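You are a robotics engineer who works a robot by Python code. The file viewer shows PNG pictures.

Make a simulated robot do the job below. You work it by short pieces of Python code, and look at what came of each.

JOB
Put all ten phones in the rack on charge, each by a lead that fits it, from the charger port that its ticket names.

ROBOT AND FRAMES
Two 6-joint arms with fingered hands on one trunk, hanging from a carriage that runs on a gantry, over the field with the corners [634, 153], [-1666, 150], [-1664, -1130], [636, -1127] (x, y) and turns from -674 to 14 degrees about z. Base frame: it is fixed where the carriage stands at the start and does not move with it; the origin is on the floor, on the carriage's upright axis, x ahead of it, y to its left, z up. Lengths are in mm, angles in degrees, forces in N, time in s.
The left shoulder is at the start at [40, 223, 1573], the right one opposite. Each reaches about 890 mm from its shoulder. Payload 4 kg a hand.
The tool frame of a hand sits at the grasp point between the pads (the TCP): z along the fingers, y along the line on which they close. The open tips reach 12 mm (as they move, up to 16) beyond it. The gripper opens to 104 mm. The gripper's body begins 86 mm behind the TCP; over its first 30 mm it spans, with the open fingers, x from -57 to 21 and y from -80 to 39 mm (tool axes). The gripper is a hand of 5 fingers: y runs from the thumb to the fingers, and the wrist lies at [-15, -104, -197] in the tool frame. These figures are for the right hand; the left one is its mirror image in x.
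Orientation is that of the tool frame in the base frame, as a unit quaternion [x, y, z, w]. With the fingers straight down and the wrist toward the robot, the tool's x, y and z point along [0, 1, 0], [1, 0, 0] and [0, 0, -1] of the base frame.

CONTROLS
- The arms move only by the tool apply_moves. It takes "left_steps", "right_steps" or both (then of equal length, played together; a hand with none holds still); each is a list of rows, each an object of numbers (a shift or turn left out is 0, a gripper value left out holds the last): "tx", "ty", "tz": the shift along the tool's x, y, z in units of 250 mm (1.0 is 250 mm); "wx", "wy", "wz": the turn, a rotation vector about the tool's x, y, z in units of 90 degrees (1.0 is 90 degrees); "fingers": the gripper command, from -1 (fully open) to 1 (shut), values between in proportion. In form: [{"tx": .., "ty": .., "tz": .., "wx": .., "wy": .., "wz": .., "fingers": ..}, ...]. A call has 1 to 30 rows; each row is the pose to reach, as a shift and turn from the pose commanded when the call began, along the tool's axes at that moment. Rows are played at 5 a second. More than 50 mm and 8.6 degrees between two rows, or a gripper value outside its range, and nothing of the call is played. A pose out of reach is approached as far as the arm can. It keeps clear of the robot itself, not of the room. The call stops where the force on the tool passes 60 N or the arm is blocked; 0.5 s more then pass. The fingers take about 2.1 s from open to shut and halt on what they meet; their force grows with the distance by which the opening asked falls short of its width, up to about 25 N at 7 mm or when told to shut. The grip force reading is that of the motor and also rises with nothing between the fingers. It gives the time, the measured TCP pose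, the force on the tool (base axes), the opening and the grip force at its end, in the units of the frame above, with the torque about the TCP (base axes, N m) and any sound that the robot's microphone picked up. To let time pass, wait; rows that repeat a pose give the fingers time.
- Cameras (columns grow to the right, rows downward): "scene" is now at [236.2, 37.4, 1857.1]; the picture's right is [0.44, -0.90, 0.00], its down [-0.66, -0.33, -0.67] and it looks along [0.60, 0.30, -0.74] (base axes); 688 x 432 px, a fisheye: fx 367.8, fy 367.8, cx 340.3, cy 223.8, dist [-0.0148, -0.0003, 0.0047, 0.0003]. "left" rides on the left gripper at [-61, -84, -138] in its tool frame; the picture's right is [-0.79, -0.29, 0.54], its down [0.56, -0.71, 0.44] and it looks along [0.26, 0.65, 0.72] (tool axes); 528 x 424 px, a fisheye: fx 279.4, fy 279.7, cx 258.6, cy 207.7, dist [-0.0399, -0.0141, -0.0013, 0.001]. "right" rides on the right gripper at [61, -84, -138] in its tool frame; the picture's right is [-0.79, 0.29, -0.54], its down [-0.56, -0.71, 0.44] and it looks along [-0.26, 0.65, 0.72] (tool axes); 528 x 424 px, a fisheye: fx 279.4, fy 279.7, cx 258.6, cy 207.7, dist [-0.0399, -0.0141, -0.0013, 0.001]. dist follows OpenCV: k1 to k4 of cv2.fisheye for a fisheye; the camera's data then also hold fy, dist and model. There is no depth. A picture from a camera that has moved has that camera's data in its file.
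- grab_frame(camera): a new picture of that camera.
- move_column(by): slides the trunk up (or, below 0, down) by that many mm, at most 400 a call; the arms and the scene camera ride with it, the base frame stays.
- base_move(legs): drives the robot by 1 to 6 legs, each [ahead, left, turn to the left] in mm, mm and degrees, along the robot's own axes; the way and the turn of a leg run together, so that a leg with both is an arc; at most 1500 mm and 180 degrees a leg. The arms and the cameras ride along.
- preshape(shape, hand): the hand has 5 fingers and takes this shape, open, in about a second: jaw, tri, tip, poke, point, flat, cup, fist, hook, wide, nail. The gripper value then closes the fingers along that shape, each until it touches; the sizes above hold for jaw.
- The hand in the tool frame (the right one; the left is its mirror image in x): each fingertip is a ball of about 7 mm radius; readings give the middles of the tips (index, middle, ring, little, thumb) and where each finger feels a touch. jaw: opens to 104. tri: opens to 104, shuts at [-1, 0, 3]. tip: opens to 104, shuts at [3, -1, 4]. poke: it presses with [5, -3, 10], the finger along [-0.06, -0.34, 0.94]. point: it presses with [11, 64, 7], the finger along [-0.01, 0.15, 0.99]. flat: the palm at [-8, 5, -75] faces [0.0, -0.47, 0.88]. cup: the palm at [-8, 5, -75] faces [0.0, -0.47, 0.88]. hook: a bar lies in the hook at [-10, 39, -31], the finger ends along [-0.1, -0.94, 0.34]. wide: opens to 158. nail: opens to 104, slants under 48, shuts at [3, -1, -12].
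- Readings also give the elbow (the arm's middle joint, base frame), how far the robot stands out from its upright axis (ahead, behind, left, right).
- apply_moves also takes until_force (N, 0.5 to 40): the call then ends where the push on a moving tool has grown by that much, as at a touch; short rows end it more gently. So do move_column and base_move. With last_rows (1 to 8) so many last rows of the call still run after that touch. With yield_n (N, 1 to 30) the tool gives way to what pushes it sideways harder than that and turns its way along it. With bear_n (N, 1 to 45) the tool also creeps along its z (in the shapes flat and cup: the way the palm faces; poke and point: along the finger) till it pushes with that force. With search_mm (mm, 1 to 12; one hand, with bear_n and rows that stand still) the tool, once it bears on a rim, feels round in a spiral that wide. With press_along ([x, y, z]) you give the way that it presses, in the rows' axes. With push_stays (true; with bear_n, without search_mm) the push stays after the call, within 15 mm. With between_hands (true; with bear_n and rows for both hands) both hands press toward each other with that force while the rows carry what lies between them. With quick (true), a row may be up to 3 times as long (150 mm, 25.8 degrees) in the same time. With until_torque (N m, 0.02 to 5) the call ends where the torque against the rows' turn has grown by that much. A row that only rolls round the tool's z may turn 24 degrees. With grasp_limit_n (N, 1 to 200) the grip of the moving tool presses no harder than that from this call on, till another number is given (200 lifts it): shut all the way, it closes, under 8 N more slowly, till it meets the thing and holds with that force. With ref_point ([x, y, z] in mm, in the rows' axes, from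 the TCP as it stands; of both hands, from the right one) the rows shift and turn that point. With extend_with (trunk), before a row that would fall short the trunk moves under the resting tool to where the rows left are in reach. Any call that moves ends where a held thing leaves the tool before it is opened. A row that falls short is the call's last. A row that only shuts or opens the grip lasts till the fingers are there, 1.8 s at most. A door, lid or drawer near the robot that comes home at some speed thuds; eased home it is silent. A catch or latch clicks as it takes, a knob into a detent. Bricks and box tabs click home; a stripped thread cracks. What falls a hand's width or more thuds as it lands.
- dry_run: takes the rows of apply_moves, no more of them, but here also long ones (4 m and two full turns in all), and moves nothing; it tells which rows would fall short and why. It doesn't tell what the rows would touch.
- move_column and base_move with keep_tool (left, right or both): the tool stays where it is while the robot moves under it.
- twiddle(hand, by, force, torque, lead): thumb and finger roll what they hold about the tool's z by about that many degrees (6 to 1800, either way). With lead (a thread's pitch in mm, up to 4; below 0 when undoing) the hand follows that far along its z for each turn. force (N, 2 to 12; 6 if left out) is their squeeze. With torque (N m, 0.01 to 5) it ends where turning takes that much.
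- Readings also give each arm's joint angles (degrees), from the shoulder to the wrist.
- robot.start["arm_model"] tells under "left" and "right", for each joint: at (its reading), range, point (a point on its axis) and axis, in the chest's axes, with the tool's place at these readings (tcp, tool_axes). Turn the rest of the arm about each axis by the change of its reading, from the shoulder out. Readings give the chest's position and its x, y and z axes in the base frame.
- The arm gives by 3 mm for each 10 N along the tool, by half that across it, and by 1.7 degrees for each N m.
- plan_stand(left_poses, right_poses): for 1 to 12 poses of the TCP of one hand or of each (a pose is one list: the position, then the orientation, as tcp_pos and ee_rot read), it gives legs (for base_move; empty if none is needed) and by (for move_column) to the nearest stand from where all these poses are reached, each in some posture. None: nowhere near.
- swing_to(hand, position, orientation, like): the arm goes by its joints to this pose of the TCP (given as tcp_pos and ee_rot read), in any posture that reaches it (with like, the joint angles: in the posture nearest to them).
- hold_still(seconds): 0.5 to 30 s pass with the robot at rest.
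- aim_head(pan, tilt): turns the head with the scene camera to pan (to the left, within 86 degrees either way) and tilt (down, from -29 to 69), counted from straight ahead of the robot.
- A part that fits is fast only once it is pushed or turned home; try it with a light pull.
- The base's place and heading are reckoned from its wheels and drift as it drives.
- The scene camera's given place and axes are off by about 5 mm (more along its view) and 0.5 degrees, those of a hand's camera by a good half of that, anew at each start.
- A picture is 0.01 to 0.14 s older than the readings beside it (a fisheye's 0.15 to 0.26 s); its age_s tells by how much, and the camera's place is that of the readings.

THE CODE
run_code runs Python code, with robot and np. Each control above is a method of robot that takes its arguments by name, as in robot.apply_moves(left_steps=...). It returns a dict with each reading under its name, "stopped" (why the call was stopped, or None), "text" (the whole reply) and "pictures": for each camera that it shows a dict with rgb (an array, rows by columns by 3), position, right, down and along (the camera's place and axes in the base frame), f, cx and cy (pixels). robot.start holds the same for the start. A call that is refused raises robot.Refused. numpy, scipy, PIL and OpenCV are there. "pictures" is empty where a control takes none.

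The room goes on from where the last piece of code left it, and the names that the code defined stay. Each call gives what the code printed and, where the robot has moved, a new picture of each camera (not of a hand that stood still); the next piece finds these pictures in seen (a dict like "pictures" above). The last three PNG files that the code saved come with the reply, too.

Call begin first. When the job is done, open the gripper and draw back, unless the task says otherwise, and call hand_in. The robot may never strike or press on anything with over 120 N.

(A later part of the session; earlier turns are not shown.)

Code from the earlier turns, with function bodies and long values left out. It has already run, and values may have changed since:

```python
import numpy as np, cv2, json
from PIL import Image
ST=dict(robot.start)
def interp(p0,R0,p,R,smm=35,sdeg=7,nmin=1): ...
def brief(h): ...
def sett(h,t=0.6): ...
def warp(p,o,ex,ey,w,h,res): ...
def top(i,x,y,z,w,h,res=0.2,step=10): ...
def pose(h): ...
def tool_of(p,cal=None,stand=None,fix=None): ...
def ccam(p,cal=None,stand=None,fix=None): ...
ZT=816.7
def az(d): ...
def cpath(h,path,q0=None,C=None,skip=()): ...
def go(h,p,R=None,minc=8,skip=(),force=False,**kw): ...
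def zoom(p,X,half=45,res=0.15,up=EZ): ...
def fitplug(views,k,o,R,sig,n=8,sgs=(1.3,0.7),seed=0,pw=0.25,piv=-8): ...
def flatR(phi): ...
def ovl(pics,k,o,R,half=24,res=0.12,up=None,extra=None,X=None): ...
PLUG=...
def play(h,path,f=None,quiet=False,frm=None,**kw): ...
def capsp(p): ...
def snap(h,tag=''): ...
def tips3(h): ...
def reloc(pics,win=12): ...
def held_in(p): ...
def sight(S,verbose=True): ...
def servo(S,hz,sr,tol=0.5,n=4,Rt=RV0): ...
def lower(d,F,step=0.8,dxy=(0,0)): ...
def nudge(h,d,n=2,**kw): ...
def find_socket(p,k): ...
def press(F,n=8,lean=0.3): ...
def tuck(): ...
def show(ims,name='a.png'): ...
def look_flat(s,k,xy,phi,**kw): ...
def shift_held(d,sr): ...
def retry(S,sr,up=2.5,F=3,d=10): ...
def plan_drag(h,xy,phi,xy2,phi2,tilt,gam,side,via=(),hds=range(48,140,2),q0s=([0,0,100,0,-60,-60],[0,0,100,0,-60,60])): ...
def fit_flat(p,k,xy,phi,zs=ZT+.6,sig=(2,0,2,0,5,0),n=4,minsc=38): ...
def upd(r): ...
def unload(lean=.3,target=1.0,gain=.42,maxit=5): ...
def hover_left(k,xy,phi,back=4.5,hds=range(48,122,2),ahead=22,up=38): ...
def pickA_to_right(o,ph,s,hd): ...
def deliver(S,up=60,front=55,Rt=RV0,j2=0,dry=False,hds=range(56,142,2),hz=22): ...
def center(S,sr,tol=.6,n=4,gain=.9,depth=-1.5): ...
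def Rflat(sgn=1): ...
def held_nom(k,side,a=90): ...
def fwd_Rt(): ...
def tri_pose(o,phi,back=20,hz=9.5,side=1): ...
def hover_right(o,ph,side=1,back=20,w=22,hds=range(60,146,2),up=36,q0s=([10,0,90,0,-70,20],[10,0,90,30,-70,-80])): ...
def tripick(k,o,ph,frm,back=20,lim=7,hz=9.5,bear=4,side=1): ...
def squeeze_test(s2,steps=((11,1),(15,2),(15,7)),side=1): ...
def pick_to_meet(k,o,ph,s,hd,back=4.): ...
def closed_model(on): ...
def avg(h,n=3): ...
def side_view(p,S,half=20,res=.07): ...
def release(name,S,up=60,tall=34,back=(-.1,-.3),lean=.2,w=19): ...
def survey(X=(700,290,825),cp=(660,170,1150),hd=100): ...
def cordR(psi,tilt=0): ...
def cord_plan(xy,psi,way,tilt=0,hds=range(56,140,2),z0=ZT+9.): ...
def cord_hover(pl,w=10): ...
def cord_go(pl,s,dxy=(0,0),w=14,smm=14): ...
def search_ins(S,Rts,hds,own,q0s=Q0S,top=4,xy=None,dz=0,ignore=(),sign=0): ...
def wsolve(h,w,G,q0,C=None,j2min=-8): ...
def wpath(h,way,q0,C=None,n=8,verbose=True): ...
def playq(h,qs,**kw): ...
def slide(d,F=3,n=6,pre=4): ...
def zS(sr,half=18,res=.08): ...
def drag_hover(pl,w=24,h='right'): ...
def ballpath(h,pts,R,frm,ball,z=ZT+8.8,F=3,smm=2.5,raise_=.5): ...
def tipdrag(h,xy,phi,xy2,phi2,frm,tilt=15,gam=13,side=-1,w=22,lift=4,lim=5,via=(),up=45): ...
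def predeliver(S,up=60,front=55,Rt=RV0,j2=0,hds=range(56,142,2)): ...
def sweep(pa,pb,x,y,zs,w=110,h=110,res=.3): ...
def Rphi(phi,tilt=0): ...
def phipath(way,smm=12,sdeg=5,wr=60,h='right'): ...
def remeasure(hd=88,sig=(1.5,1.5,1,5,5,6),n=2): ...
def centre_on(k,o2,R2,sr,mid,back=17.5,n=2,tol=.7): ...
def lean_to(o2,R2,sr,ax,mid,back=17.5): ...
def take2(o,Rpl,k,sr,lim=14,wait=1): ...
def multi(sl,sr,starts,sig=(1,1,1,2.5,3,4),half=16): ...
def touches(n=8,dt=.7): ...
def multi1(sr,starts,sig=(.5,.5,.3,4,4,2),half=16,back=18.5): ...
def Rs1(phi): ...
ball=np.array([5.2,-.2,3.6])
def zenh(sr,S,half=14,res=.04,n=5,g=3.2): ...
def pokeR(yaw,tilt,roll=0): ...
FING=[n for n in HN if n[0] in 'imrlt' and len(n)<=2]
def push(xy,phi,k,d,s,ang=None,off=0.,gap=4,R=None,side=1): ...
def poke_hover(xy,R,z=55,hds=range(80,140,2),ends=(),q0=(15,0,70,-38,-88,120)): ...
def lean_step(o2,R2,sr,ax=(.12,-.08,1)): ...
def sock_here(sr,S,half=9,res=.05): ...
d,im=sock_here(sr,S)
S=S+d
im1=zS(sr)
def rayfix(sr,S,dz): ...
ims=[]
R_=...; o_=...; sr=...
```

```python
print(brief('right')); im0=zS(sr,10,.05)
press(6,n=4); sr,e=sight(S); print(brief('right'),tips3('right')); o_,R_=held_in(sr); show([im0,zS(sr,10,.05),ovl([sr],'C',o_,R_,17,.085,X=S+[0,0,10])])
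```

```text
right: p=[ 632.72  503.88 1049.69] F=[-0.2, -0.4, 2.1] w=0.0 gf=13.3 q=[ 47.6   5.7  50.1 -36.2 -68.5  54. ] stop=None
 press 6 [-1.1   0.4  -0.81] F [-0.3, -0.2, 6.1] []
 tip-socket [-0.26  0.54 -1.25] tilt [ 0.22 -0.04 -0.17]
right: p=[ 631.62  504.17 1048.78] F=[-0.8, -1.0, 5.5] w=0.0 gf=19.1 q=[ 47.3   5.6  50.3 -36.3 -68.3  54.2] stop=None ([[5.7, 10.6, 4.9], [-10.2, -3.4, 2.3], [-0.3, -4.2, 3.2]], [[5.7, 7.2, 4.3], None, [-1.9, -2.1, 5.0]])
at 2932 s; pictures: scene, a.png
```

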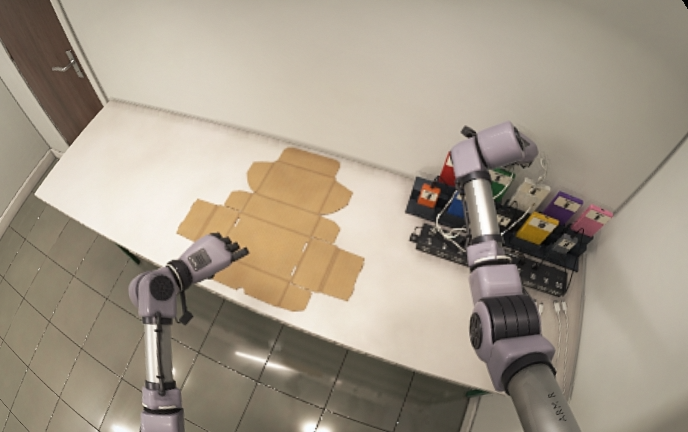

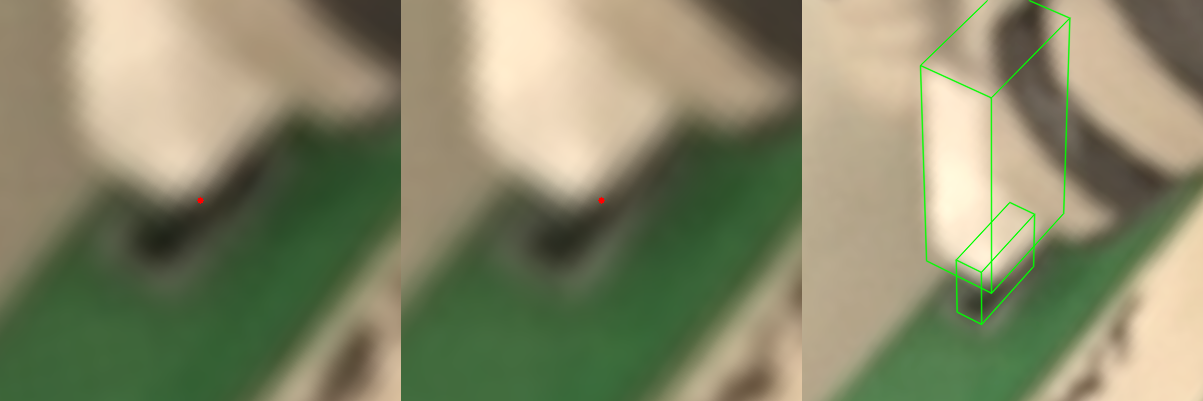

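```python
press(14,n=6); sr,e=sight(S); print(brief('right'),tips3('right')); o_,R_=held_in(sr); show([zS(sr,10,.05),ovl([sr],'C',o_,R_,17,.085,X=S+[0,0,10])])
```

```text
press 14 [-1.2   0.1  -1.81] F [-2.5, -0.4, 13.4] []
 tip-socket [-0.37  0.68 -2.73] tilt [ 0.6   0.04 -0.06]
right: p=[ 630.53  504.27 1046.97] F=[-2.0, -0.5, 13.7] w=0.0 gf=19.3 q=[ 46.6   5.6  51.  -36.4 -68.   54.5] stop=None ([[5.7, 10.6, 4.9], [-10.2, -3.4, 2.3], [-0.3, -4.2, 3.2]], [[5.3, 7.3, 3.9], None, [-2.3, -1.8, 3.6]])
at 2934 s; pictures: scene, a.png
```

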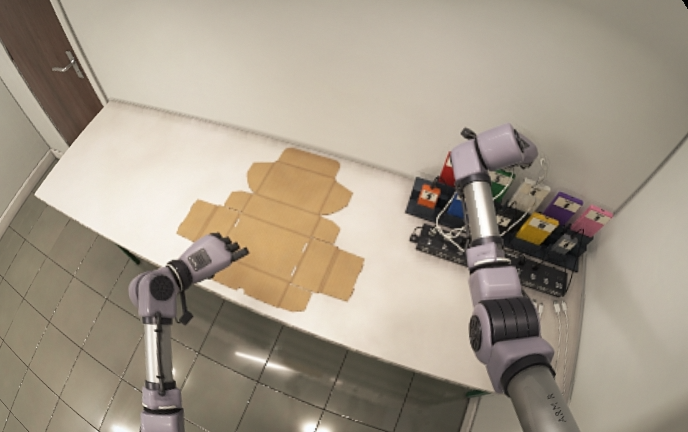

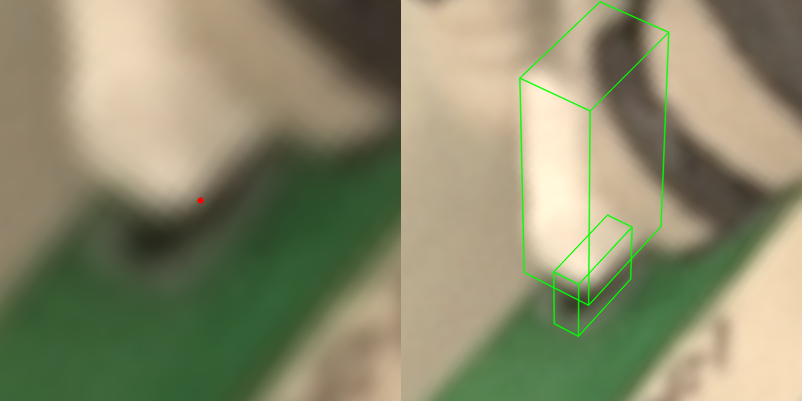

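```python
press(17,n=6,lean=.2); sr,e=sight(S); print(brief('right'),tips3('right')); o_,R_=held_in(sr); show([zS(sr,10,.05),ovl([sr],'C',o_,R_,17,.085,X=S+[0,0,10])])
```

```text
!! heard snap at 2935.7
 press 17 [ 1.72 -0.03 -6.2 ] F [-1.9, 0.1, 15.9] ['heard: snap']
 tip-socket [ 0.75  0.52 -8.84] tilt [ 0.62  0.03 -0.05]
right: p=[ 632.34  504.24 1040.77] F=[-1.2, -0.1, 15.7] w=0.0 gf=18.6 q=[ 46.1   5.7  50.7 -36.6 -67.3  55. ] stop=None ([[5.7, 10.6, 4.9], [-10.2, -3.4, 2.3], [-0.3, -4.2, 3.2]], [[5.4, 6.9, 4.2], None, [-1.7, -1.2, 3.8]])
at 2936 s; pictures: scene, right, a.png
```

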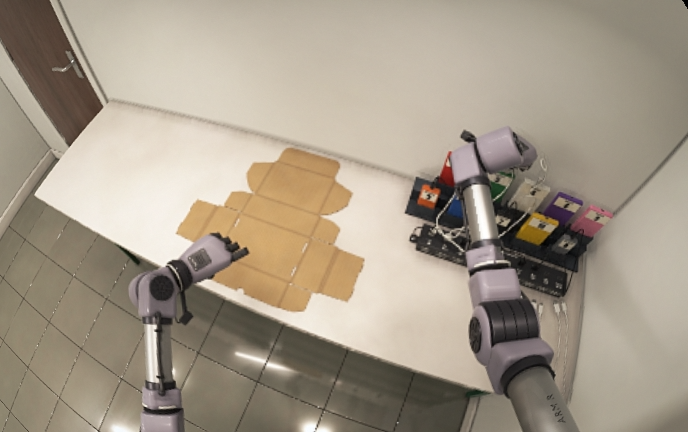

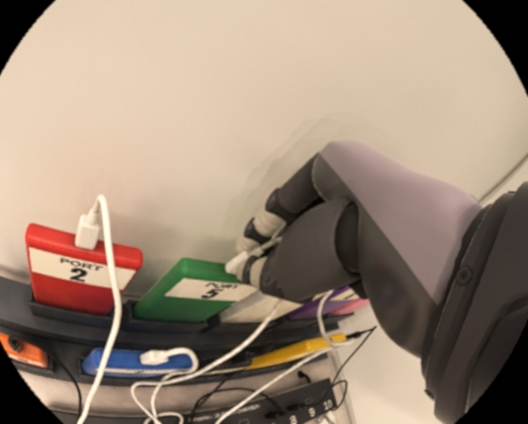

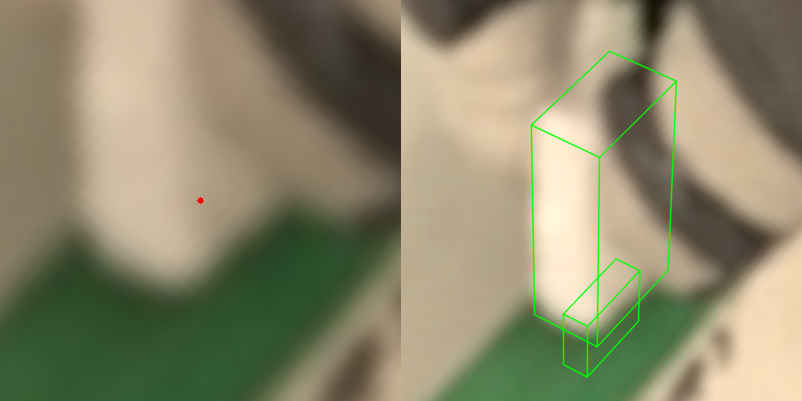

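```python
press(19,n=4,lean=.2); s=release('C5',S,up=45,tall=44,w=14); p,R0=pose('right'); play('right',[(p+[0,-2,20],R0),(p+[0,-6,40],R0)],until_force=4); p,R0=pose('right'); play('right',interp(p,R0,p+[0,-90,10],R0,smm=15),until_force=4)
sett('right',.6); s=snap('right'); closed_model(False); reloc([s]); print(brief('right')); show([zoom(s,S+[0,0,10],45,.15)[0]])
```

```text
press 19 [ 0.1  0.1 -0.4] F [-1.7, -1.0, 19.5] []
 unloaded [-0.8  1.2  3.2] 3
 open [-0.4, 0.3, 0.5] ([[7.3, 14.3, 4.2], [-11.0, 13.6, 4.1], [0.3, -15.6, 2.4]], None)
right: p=[ 631.54  498.17 1087.01] F=[0.0, 0.0, -0.2] w=15.1 gf=0.0 q=[ 48.1   5.5  56.5 -35.  -74.2  49.8] stop=None None
stand [-0.73 -1.25  0.11] n [9] rms 0.57
right: p=[ 632.42  400.08 1134.83] F=[-0.3, 0.3, -0.3] w=15.1 gf=0.1 q=[ 37.4   1.4  87.5 -37.4 -91.8  39.3] stop=None
at 2952 s; pictures: scene, right, a.png
```

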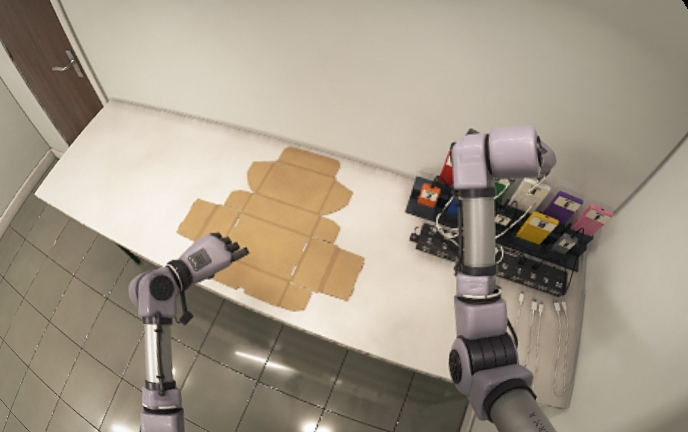

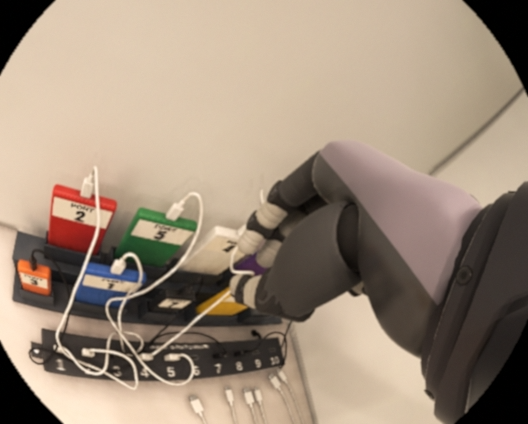

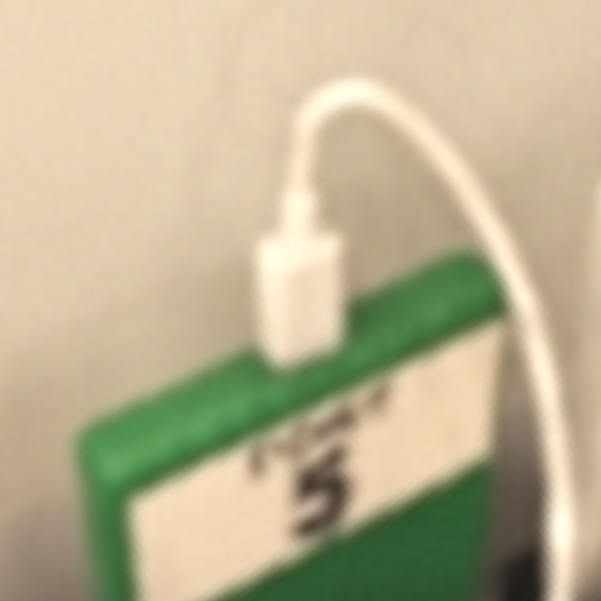

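```python
p,R0=pose('right'); go('right',p+[30,-110,0],R0)
s=survey(X=(760,270,825),cp=(700,150,1130),hd=106); show([top(s,760,215,ZT+5,400,340,.42,40)])
for xy,phi,xy2,phi2,via,tilt in(((733,285),100,(615,185),145,[(725,265,5)],15),((804,299),90,(520,250),170,[(795,275,10),(700,265,15)],22)):
    pl=plan_drag('right',xy,phi,xy2,phi2,tilt,15,-1,via=via,q0s=([20,0,80,40,-90,-90],))
```

```text
look right q [  5.  15. 116.   4. -86.  11.] tcp [762. 241. 997.] cam [ 700.  150. 1130.] pix [175. 275.] [(117, 'side', 'el')]
 plan [[662, 279, 1083], [763, 251, 1083], [762, 241, 997]] (100, 'table', 't0') 376 j2 -2
stand [-1.07  0.17  0.08] n [8] rms 0.49
 drag plan (np.float64(128.9192778731675), 108, array([  15.,   11.,   90.,   56., -104., -106.])) [ 11.  27.  85.  62. -71. -78.] {'E': np.float64(0.3), 'j2': 10, 'mg': 16, 'cl': (21, 'chg', 'l'), 'q': array([  15.,   10.,   81.,   53.,  -99., -113.])}
 drag plan (np.float64(463.2235723498363), 126, array([  20.,   24.,   75.,   69., -104., -124.])) [-38.  74.  92. 129. -12. -95.] {'E': np.float64(0.3), 'j2': 21, 'mg': 15, 'cl': (-51, 'side', 'el'), 'q': array([  23.,   21.,   64.,   65., -100., -132.])}
at 2961 s; pictures: scene, right, left, a.png
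```

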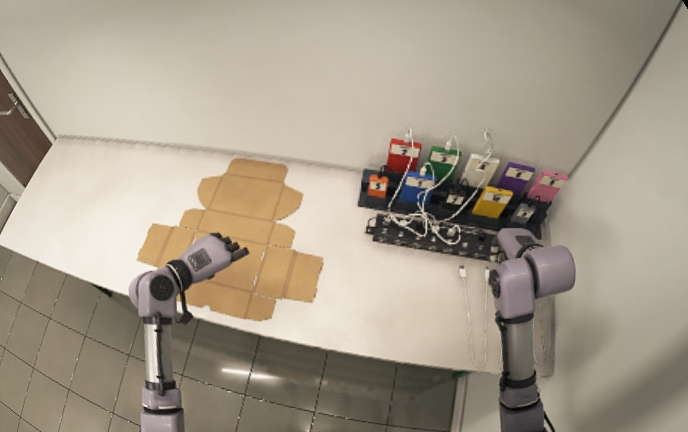

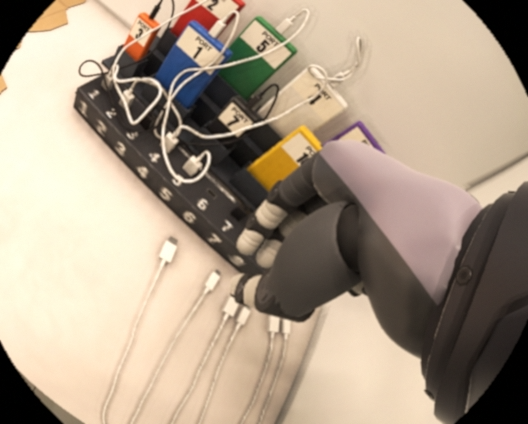

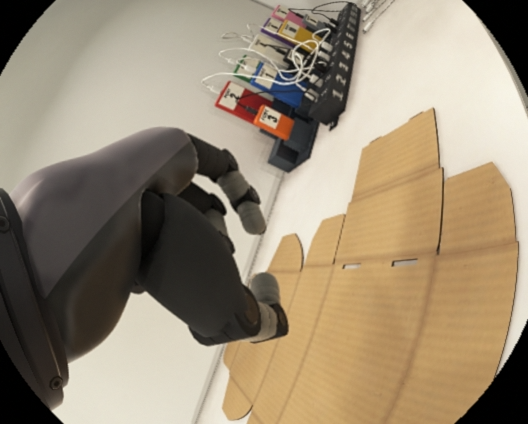

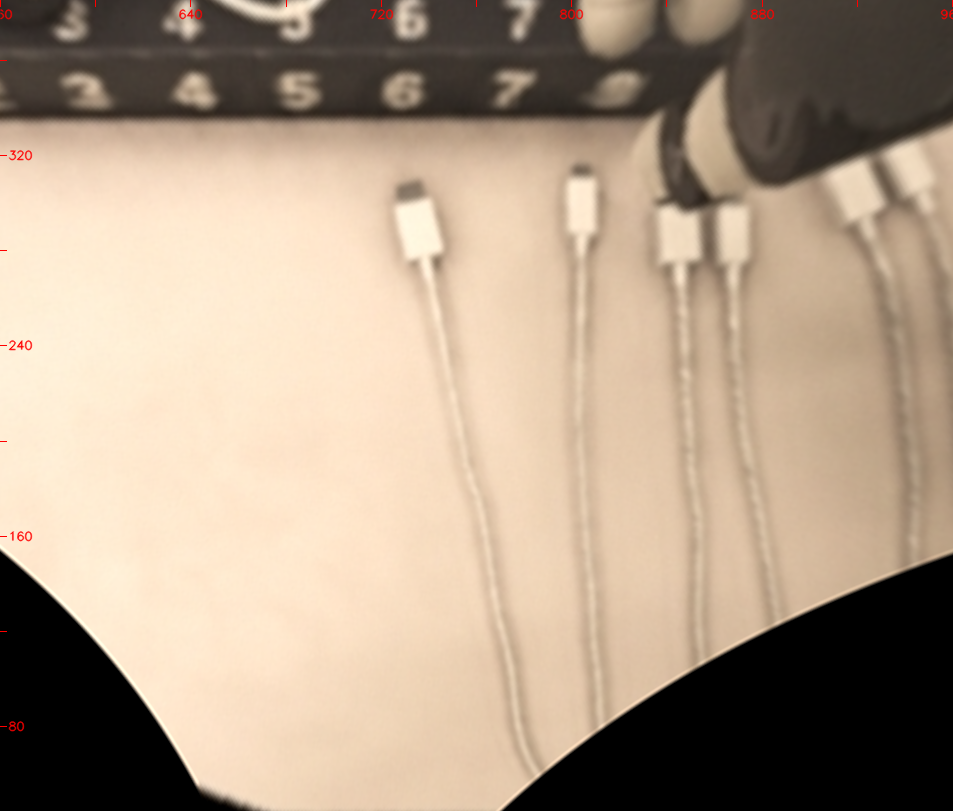

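```python
for tilt in(-12,-20):
  for xy,phi,xy2,phi2,via in(((735,288),103,(615,185),145,[(725,265,5)]),((804.5,298.5),90,(530,250),170,[(795,275,10),(700,265,15)])):
    pl=plan_drag('right',xy,phi,xy2,phi2,tilt,15,1,via=via,q0s=([10,0,80,-30,-85,120],))
```

```text
drag plan (np.float64(86.5408409202596), 122, array([-10.,  -7., 105., -38., -80.,  85.])) [   7.   14.   85.  -21. -101.  123.] {'E': np.float64(0.3), 'j2': -6, 'mg': 17, 'cl': (35, 'table', 'r'), 'q': array([-10.,  -6.,  97., -39., -73.,  91.])}
 drag plan (np.float64(149.62771225350264), 122, array([  2.,  -6.,  95., -30., -70.,  63.])) [   7.   23.   81.   -9. -104.  134.] {'E': np.float64(0.3), 'j2': -5, 'mg': 17, 'cl': (31, 'chg', 't2'), 'q': array([  2.,  -5.,  87., -31., -63.,  68.])}
 drag plan (np.float64(64.19982546743394), 126, array([-17.,  -1., 111., -32., -75.,  95.])) [ -3.  19.  93. -17. -97. 133.] {'E': np.float64(0.2), 'j2': 0, 'mg': 23, 'cl': (26, 'table', 'l'), 'q': array([-17.,  -0., 102., -34., -68., 100.])}
 drag plan (np.float64(112.45888517618157), 122, array([ -1.,  -3.,  98., -22., -66.,  66.])) [  2.  22.  85. -13. -99. 139.] {'E': np.float64(0.3), 'j2': -3, 'mg': 20, 'cl': (26, 'table', 'l'), 'q': array([ -1.,  -3.,  90., -23., -58.,  70.])}
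at 2961 s; pictures: none, as the robot has not moved
```

```python
TL=-17
def dh(xy,phi,xy2,phi2,via,w,k,tilt=TL):
    pl=plan_drag('right',xy,phi,xy2,phi2,tilt,15,1,via=via,q0s=([10,0,80,-30,-85,120],)); s=drag_hover(pl,w=w)
    o,ph,R2=fit_flat(s,k,xy,phi,sig=(2,0,2,0,4,0),minsc=0); c=o[:2]-az(ph)[:2]*11.25; print(c,ph); show([ovl([s],k,o,R2,30,.1),top(s,xy[0],xy[1],ZT+5,90,90,.15,10)]); return s,c,ph
s,c,ph=dh((735,288),103,(615,185),145,[(725,265,5)],26,'A')
```

```text
drag plan (np.float64(71.6007579085722), 124, array([-14.,  -3., 109., -35., -77.,  91.])) [  1.  17.  90. -19. -98. 128.] {'E': np.float64(0.2), 'j2': -3, 'mg': 20, 'cl': (30, 'table', 'l'), 'q': array([-14.,  -3., 100., -36., -70.,  96.])}
 plan [[837, 226, 957], [655, 290, 957], [736, 284, 874]] (38, 'chg', 'i0') 461 j2 15
stand [-1.8  -0.92  0.03] n [10] rms 0.39
 flat A [732.4  299.47 821.2 ] 105.4 [-0.5   0.52  2.39] [39.6 39.6 39.6 37.8]
[735.39 288.62] 105.38686152816824
at 2972 s; pictures: scene, right, left, a.png
```

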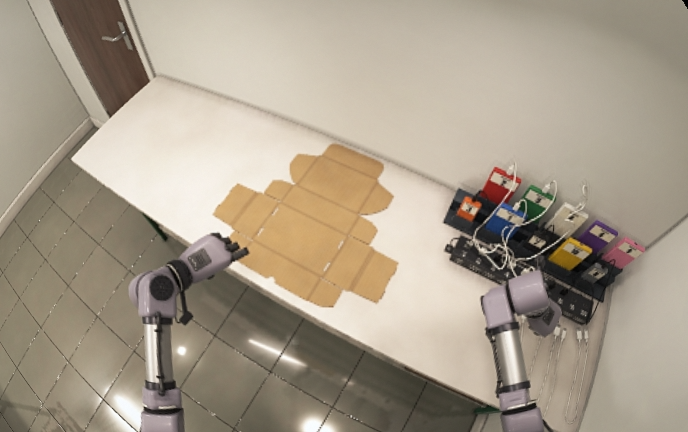

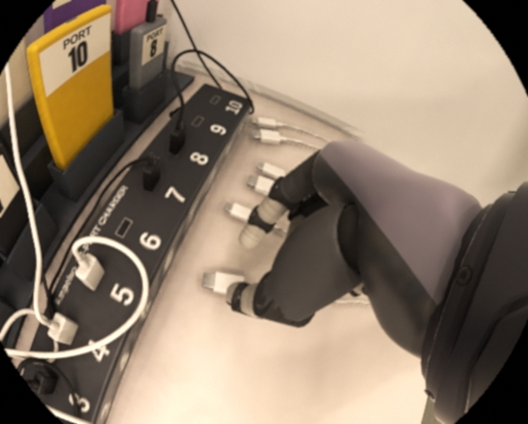

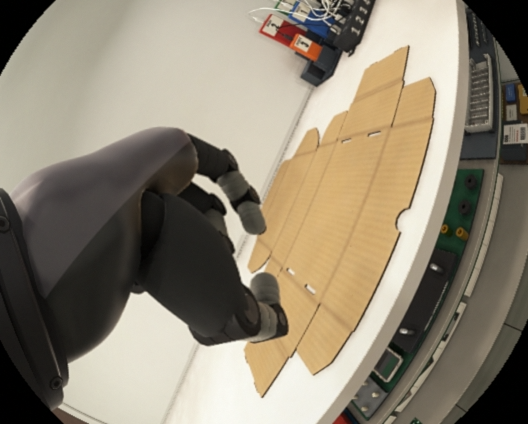

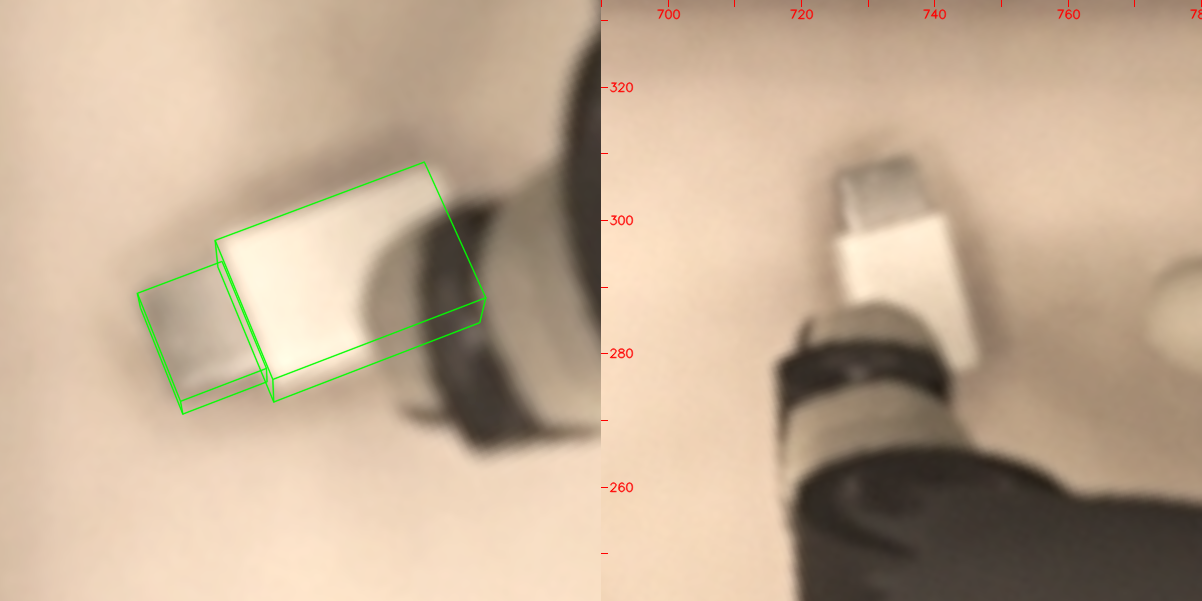

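```python
s1=tipdrag('right',c,ph,(612,195),142,tool_of(s),tilt=TL,gam=15,side=1,w=26,via=[(690,265,2)]); sett('right',.5); sa=snap('right'); imA=top(sa,620,195,ZT+5,110,90,.2,10)
s,c,ph=dh((804.5,298.5),90,(530,250),170,[(795,275,10),(700,265,15)],20,'C'); Image.fromarray(imA).save('b.png')
```

```text
down [0.64 0.12 0.96] True [[2.9, 20.0, 12.2], None, None, None, None]
 shut 14.5 4.8 ([[7.3, 13.0, 3.0], [0.8, -12.3, 3.7]], [[5.0, 8.8, 3.7], [0.9, -7.1, 4.7]])
  > ['stopped in row 9 (right hand): the held thing left the tool; the commanded pose is now the measured one']
 at 0.6 [1.3, 0.9, 1.4] [[2.2, 11.2, 12.0], None]
 drag plan (np.float64(125.20281324937281), 122, array([  0.,  -4.,  97., -25., -67.,  65.])) [   4.   23.   84.  -11. -101.  137.] {'E': np.float64(0.3), 'j2': -4, 'mg': 19, 'cl': (30, 'table', 'l'), 'q': array([ -0.,  -4.,  89., -26., -60.,  69.])}
 plan [[784, 302, 874]] (22, 'chg', 'i0') 450 j2 10
stand [-1.3  -0.93  0.05] n [9] rms 0.55
 flat C [804.04 309.69 820.65] 88.5 [ 0.75 -0.05 -1.53] [54.5 54.5 54.5 54.5]
[803.74 298.45] 88.47061760052259
at 2990 s; pictures: scene, right, a.png, b.png
```

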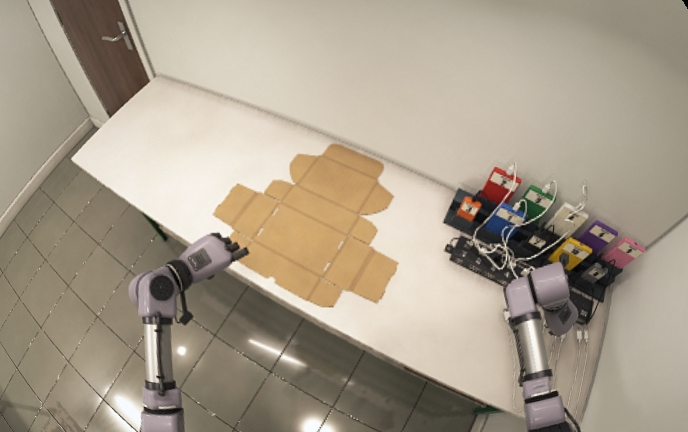

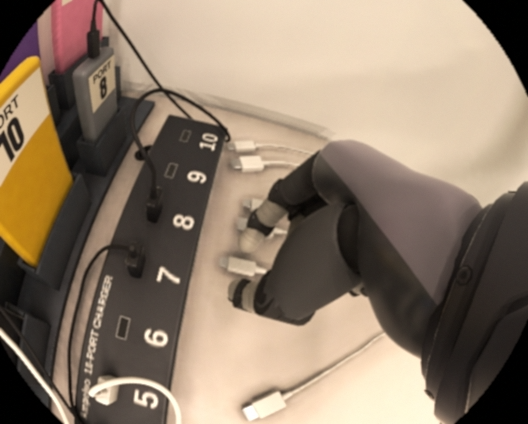

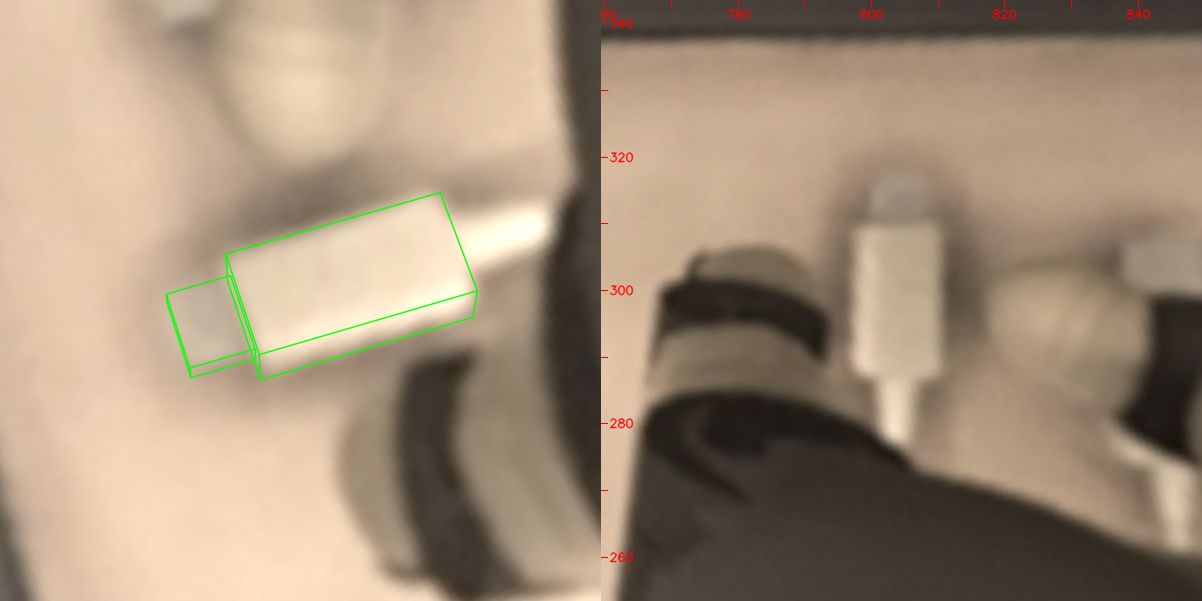

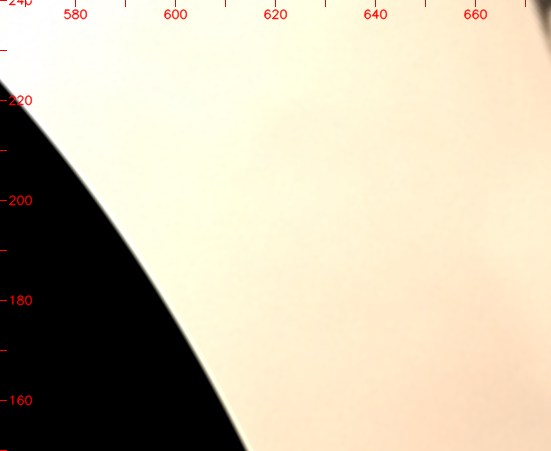

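```python
show([top(s,720,275,ZT+5,140,110,.2,10)]); im=top(s,720,275,ZT+5,140,110,.2,10)
p,R0=pose('right'); go('right',p+[-15,-25,15],R0); R=pokeR(0,15); s=poke_hover((740,270),R,z=62,ends=[(660,250)]); show([im,top(s,720,275,ZT+5,140,110,.2,10)])
```

```text
heading (np.float64(23.840393672741122), 114, array([ 12.,  -7.,  68., -46., -87., 126.]))
 plan [[704, 288, 902], [806, 251, 902], [740, 264, 881]] (49, 'chg', 'i0') 402 j2 3
stand [-1.47 -0.63  0.02] n [7] rms 0.34
[4.7, -0.4, 3.1]
at 3000 s; pictures: scene, right, left, a.png
```

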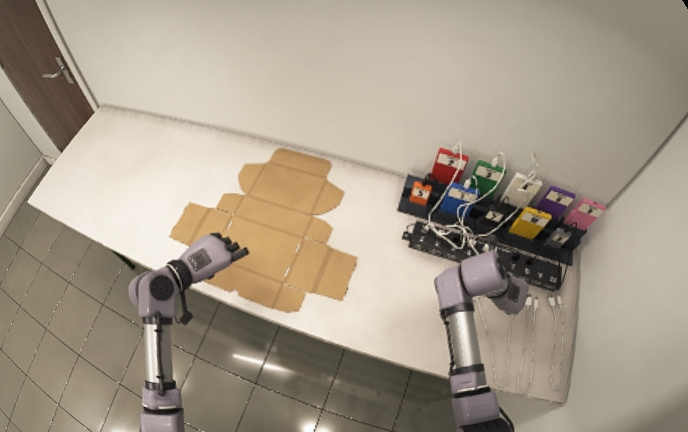

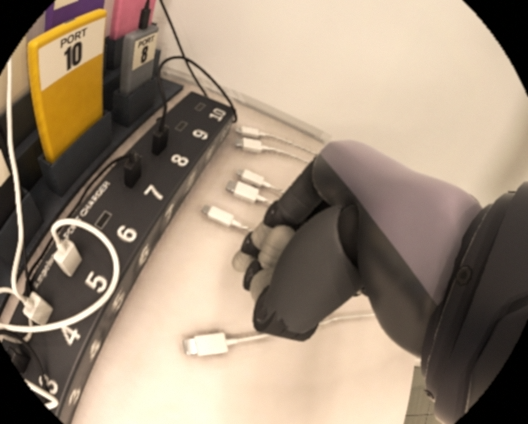

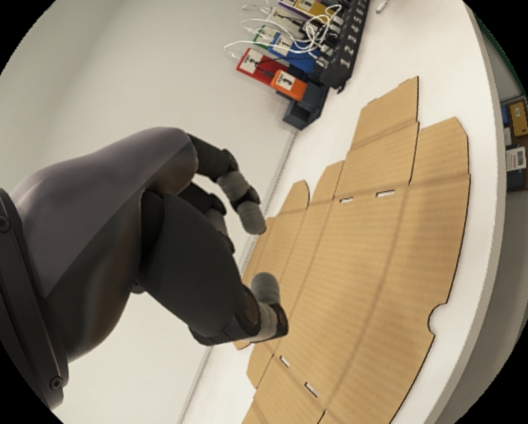

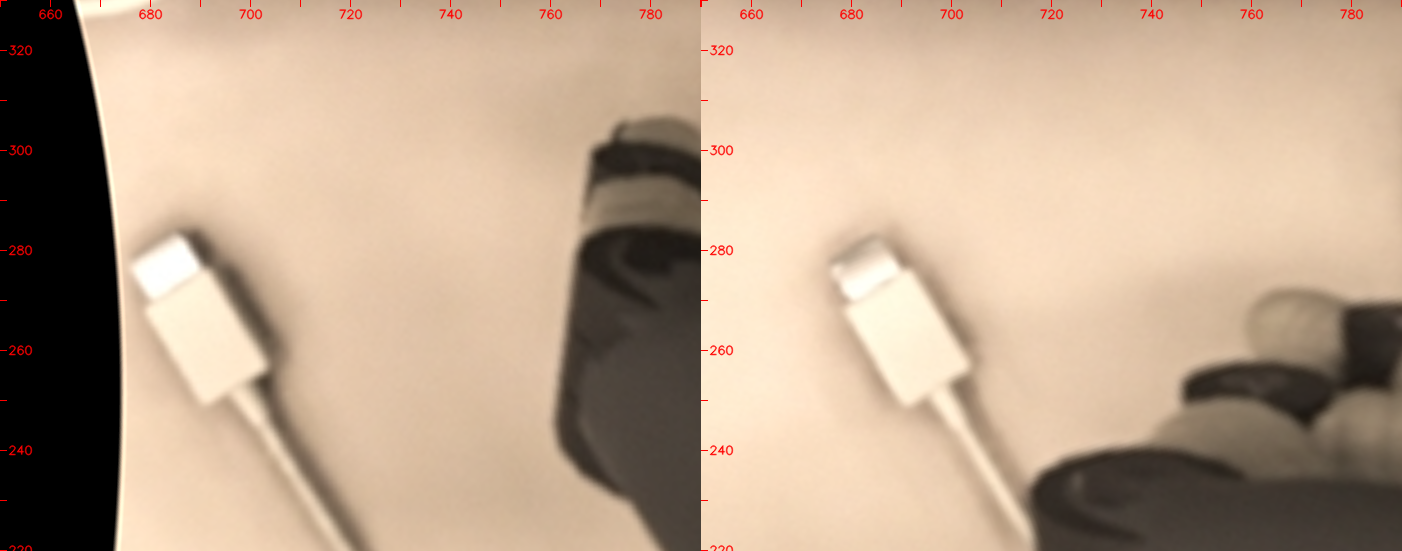

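```python
def refind(s,k,g,phi,minsc=25):
    best=None
    for dphi,dd in((4,0),(12,0),(4,6),(14,-5)):
        xy=np.array(g)+az(phi)[:2]*dd; o=np.r_[xy,ZT+.6+PLUG[k]['body'][1]/2]+az(phi+dphi)*11.25
        o2,R2,v,sc=fitplug([(ccam(s),capsp(s))],k,o,flatR(phi+dphi),(4,0,4,0,7,0),n=3,piv=-11,sgs=(2.2,1.3,.7))
        if best is None or sc[0]>best[0]: best=(sc[0],o2,R2)
    sc,o2,R2=best; ph=np.degrees(np.arctan2(R2[1,2],R2[0,2]))%360; c=(o2-R2[:,2]*11.25)[:2]; print(' found',k,c,round(ph,1),sc)
    PIM.append(ovl([s],k,o2,R2,32,.16))
    if sc<minsc: show(PIM[-4:]); raise Exception('lost')
    return c,ph
PIM=[]
def autopush(k,c,ph,goal,s,n=3,dmax=55,dev=18,tol=14):
    R=pokeR(0,15)
    for i in range(n):
        v=np.array(goal,float)-c; L=np.linalg.norm(v)
        if L<tol: break
        a=(np.degrees(np.arctan2(v[1],v[0]))-ph-90+180)%360-180; ang=ph+90+np.clip(a,-dev,dev); d=min(dmax,L*np.cos(np.radians(ang-ph-90-a)))
        if d<8: break
        st=c-az(ph+90)[:2]*19; en=st+az(ang)[:2]*(d+4); ck=cpath('right',[(np.r_[x,ZT+8]-R@ball,R) for x in(st,en)],skip=FING)
        if ck['j2']<-7.5 or ck['E']>1 or ck['mg']<8: s=poke_hover(st+[25,-10],R,z=60,ends=[st,en,en+az(ang)[:2]*25])
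        s,g=push(c,ph,k,d,s,off=-1.5,ang=ang); c,ph=refind(s,k,g,ph)
    show(PIM[-4:]); return s,c,ph
c,ph=refind(s,'A',(691,263),117)
s,c,ph=autopush('A',c,ph,(605,175),s,n=3)
```

```text
found A [691.29 262.15] 121.3 70.0
 down [-0.33  0.11  0.71] [[0.3, 3.1, 11.5], None, None, None, None]
 ball [708.71 271.26 824.5 ]
right: p=[665.89 223.47 828.15] F=[-0.2, -0.6, 0.6] w=0.1 gf=0.0 q=[  8.8  -7.6  73.1 -47.1 -88.5 124.8] stop=None None
 found A [644.78 229.18] 131.6 60.1
 heading (np.float64(72.73650340070947), 128, array([ -4.,  -6.,  87., -44., -97., 133.]))
 plan [[756, 197, 899], [626, 233, 899], [684, 226, 879]] (51, 'table', 't0') 353 j2 -5
stand [-1.72 -1.36  0.01] n [6] rms 0.42
[4.7, -0.4, 3.1]
 down [ 0.43 -0.02  1.19] [[0.9, 3.1, 11.0], None, None, None, None]
 ball [660.24 240.24 824.72]
right: p=[624.83 187.01 828.1 ] F=[0.2, -0.7, -0.3] w=0.1 gf=0.0 q=[ -2.6  -2.6  87.4 -40.1 -97.8 132.3] stop=None None
 found A [611.2  182.32] 155.6 50.4
at 3027 s; pictures: scene, right, left, a.png
```

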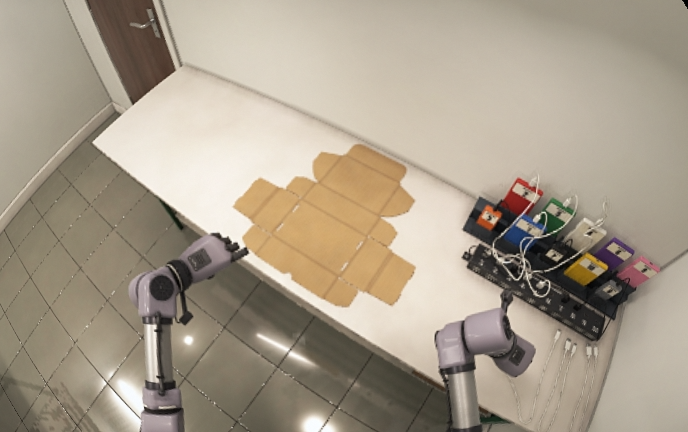

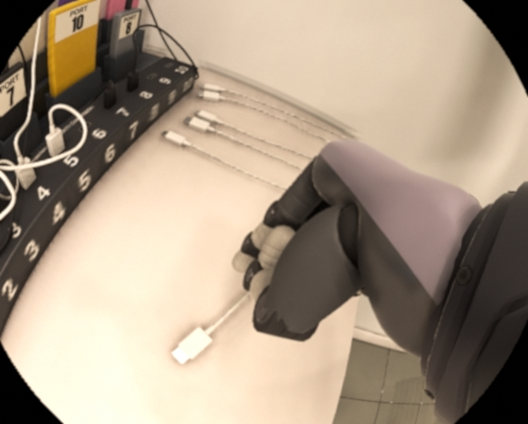

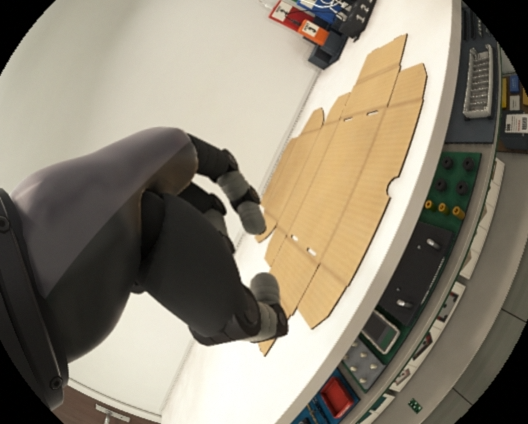

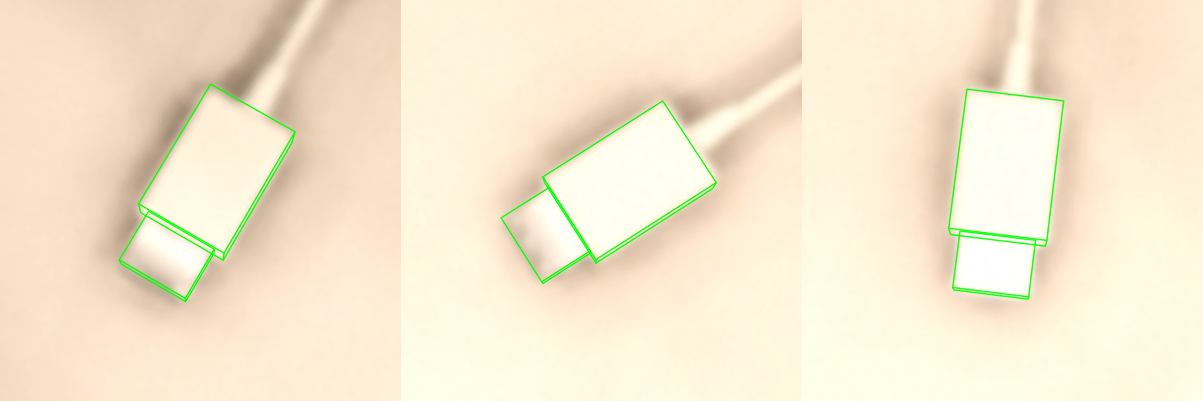

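```python
cA,phA=c,ph
R=pokeR(0,15); s=poke_hover((835,285),R,z=62,ends=[(820,297),(720,285)]); c,ph=refind(s,'C',(803.7,298.5),85)
s,c,ph=autopush('C',c,ph,(625,258),s,n=4)
```

```text
heading (np.float64(25.1504604967461), 104, array([ 22.,  -7.,  54., -47., -79., 122.]))
 plan [[628, 258, 900], [857, 173, 900], [835, 279, 881]] (44, 'chg', 'i0') 397 j2 0
stand [-0.39 -0.39 -0.01] n [8] rms 0.22
[4.7, -0.4, 3.1]
 found C [803.95 298.44] 89.4 64.6
 down [-1.28  0.88 -0.65] [[1.1, 2.9, 10.6], None, None, None, None]
 ball [820.04 297.77 823.97]
right: p=[762.44 276.81 827.32] F=[0.0, 0.5, 1.4] w=0.1 gf=0.0 q=[ 19.7  -3.6  58.7 -43.6 -78.4 118.5] stop=None [[1.6, 2.7, 9.9], None, None, None, None]
 found C [745.8  287.84] 109.2 60.9
 heading (np.float64(36.45723516933732), 110, array([ 17.,  -7.,  61., -46., -84., 125.]))
 plan [[826, 258, 899], [761, 286, 899], [789, 278, 879]] (45, 'chg', 'i0') 377 j2 0
stand [-0.89 -0.41 -0.  ] n [9] rms 0.36
[4.7, -0.4, 3.1]
 down [-0.02  0.68  0.58] [[1.5, 2.8, 10.0], None, None, None, None]
 ball [762.59 292.   823.87]
right: p=[704.12 269.93 827.45] F=[-0.2, -0.3, 1.0] w=0.1 gf=0.1 q=[ 16.7  -4.4  63.  -44.2 -83.7 123.1] stop=None None
 found C [696.45 264.21] 125.9 58.5
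 heading (np.float64(45.02715640992251), 118, array([ 12.,  -6.,  69., -45., -90., 128.]))
 plan [[779, 244, 899], [698, 272, 899], [737, 259, 879]] (51, 'table', 't0') 374 j2 -1
stand [-0.78 -0.9  -0.02] n [7] rms 0.34
[4.7, -0.4, 3.1]
 down [0.88 0.82 0.38] [[0.5, 2.5, 10.9], None, None, None, None]
 ball [711.2  273.11 824.16]
right: p=[655.68 247.25 827.34] F=[0.0, 0.4, 1.0] w=0.1 gf=0.0 q=[ 10.8  -3.8  71.3 -42.4 -90.4 127.1] stop=None None
 found C [660.16 233.91] 148.1 51.9
 down [0.77 1.66 0.83] [[1.3, 1.2, 10.3], None, None, None, None]
 ball [670.41 248.85 824.42]
right: p=[659.77 230.66 827.39] F=[0.6, 0.0, -0.6] w=0.1 gf=0.0 q=[  7.7  -4.4  75.3 -43.2 -90.7 126.2] stop=None None
 found C [650.19 222.5 ] 150.5 55.5
at 3088 s; pictures: scene, right, left, a.png
```

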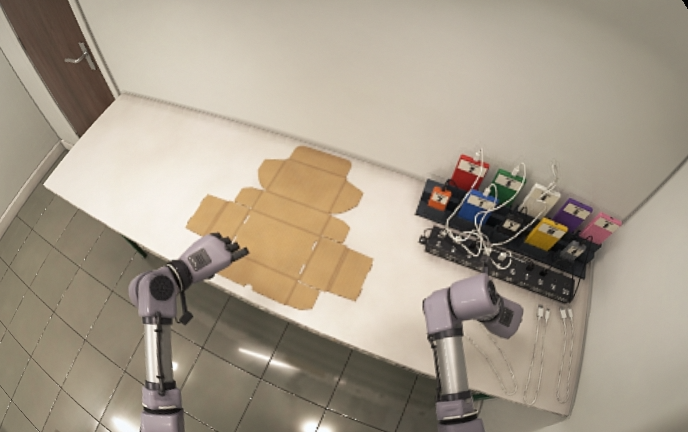

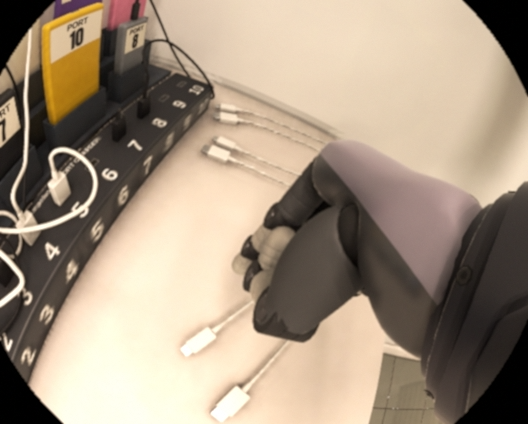

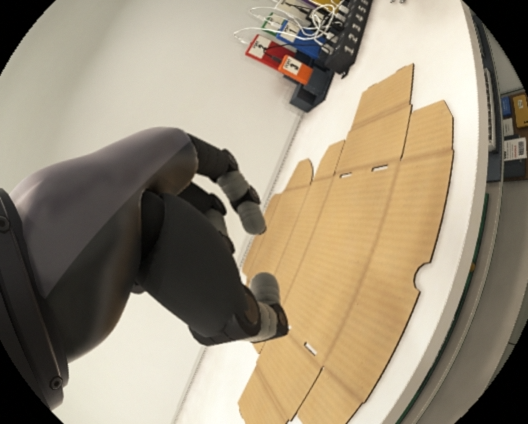

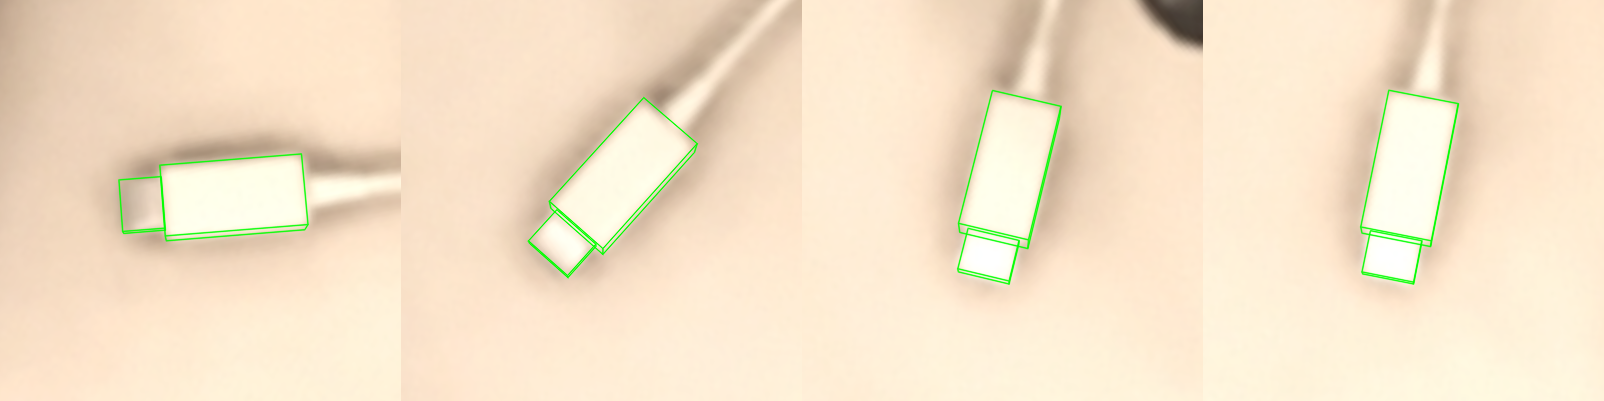

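```python
cC,phC=c,ph
p,R0=pose('right'); go('right',p+[0,-10,50],R0); upd(robot.preshape(shape='tri',hand='right')); tuck()
s=hover_left('A',cA,phA)
o,ph,R2=look_flat(s,'A',cA,phA,sig=(3,0,3,0,6,0),minsc=25)
```

```text
heading (np.float64(15.21534302665384), 48, array([-12.,  -1., 105., -20., -61.,  34.])) [(18, 'table', 'm'), (99, 'chg', 'i2'), (131, 'A3', 'i2')] [(20, 'table', 'i0'), (95, 'chg', 'i2'), (122, 'A3', 'i2')]
 plan [[95, 33, 935], [270, 182, 935], [248, 98, 931], [437, 181, 931], [400, 162, 910], [602, 179, 910], [581, 196, 894]] (37, 'side', 'wrist') 310 j2 -1
stand [ 2.56 -1.97  0.04] n [8] rms 0.76
 flat A [601.07 185.86 821.2 ] 158.0 [ 0.49 -0.56  2.44] [85.1 85.1 85.1 85.1]
at 3109 s; pictures: scene, right, left, a.png
```

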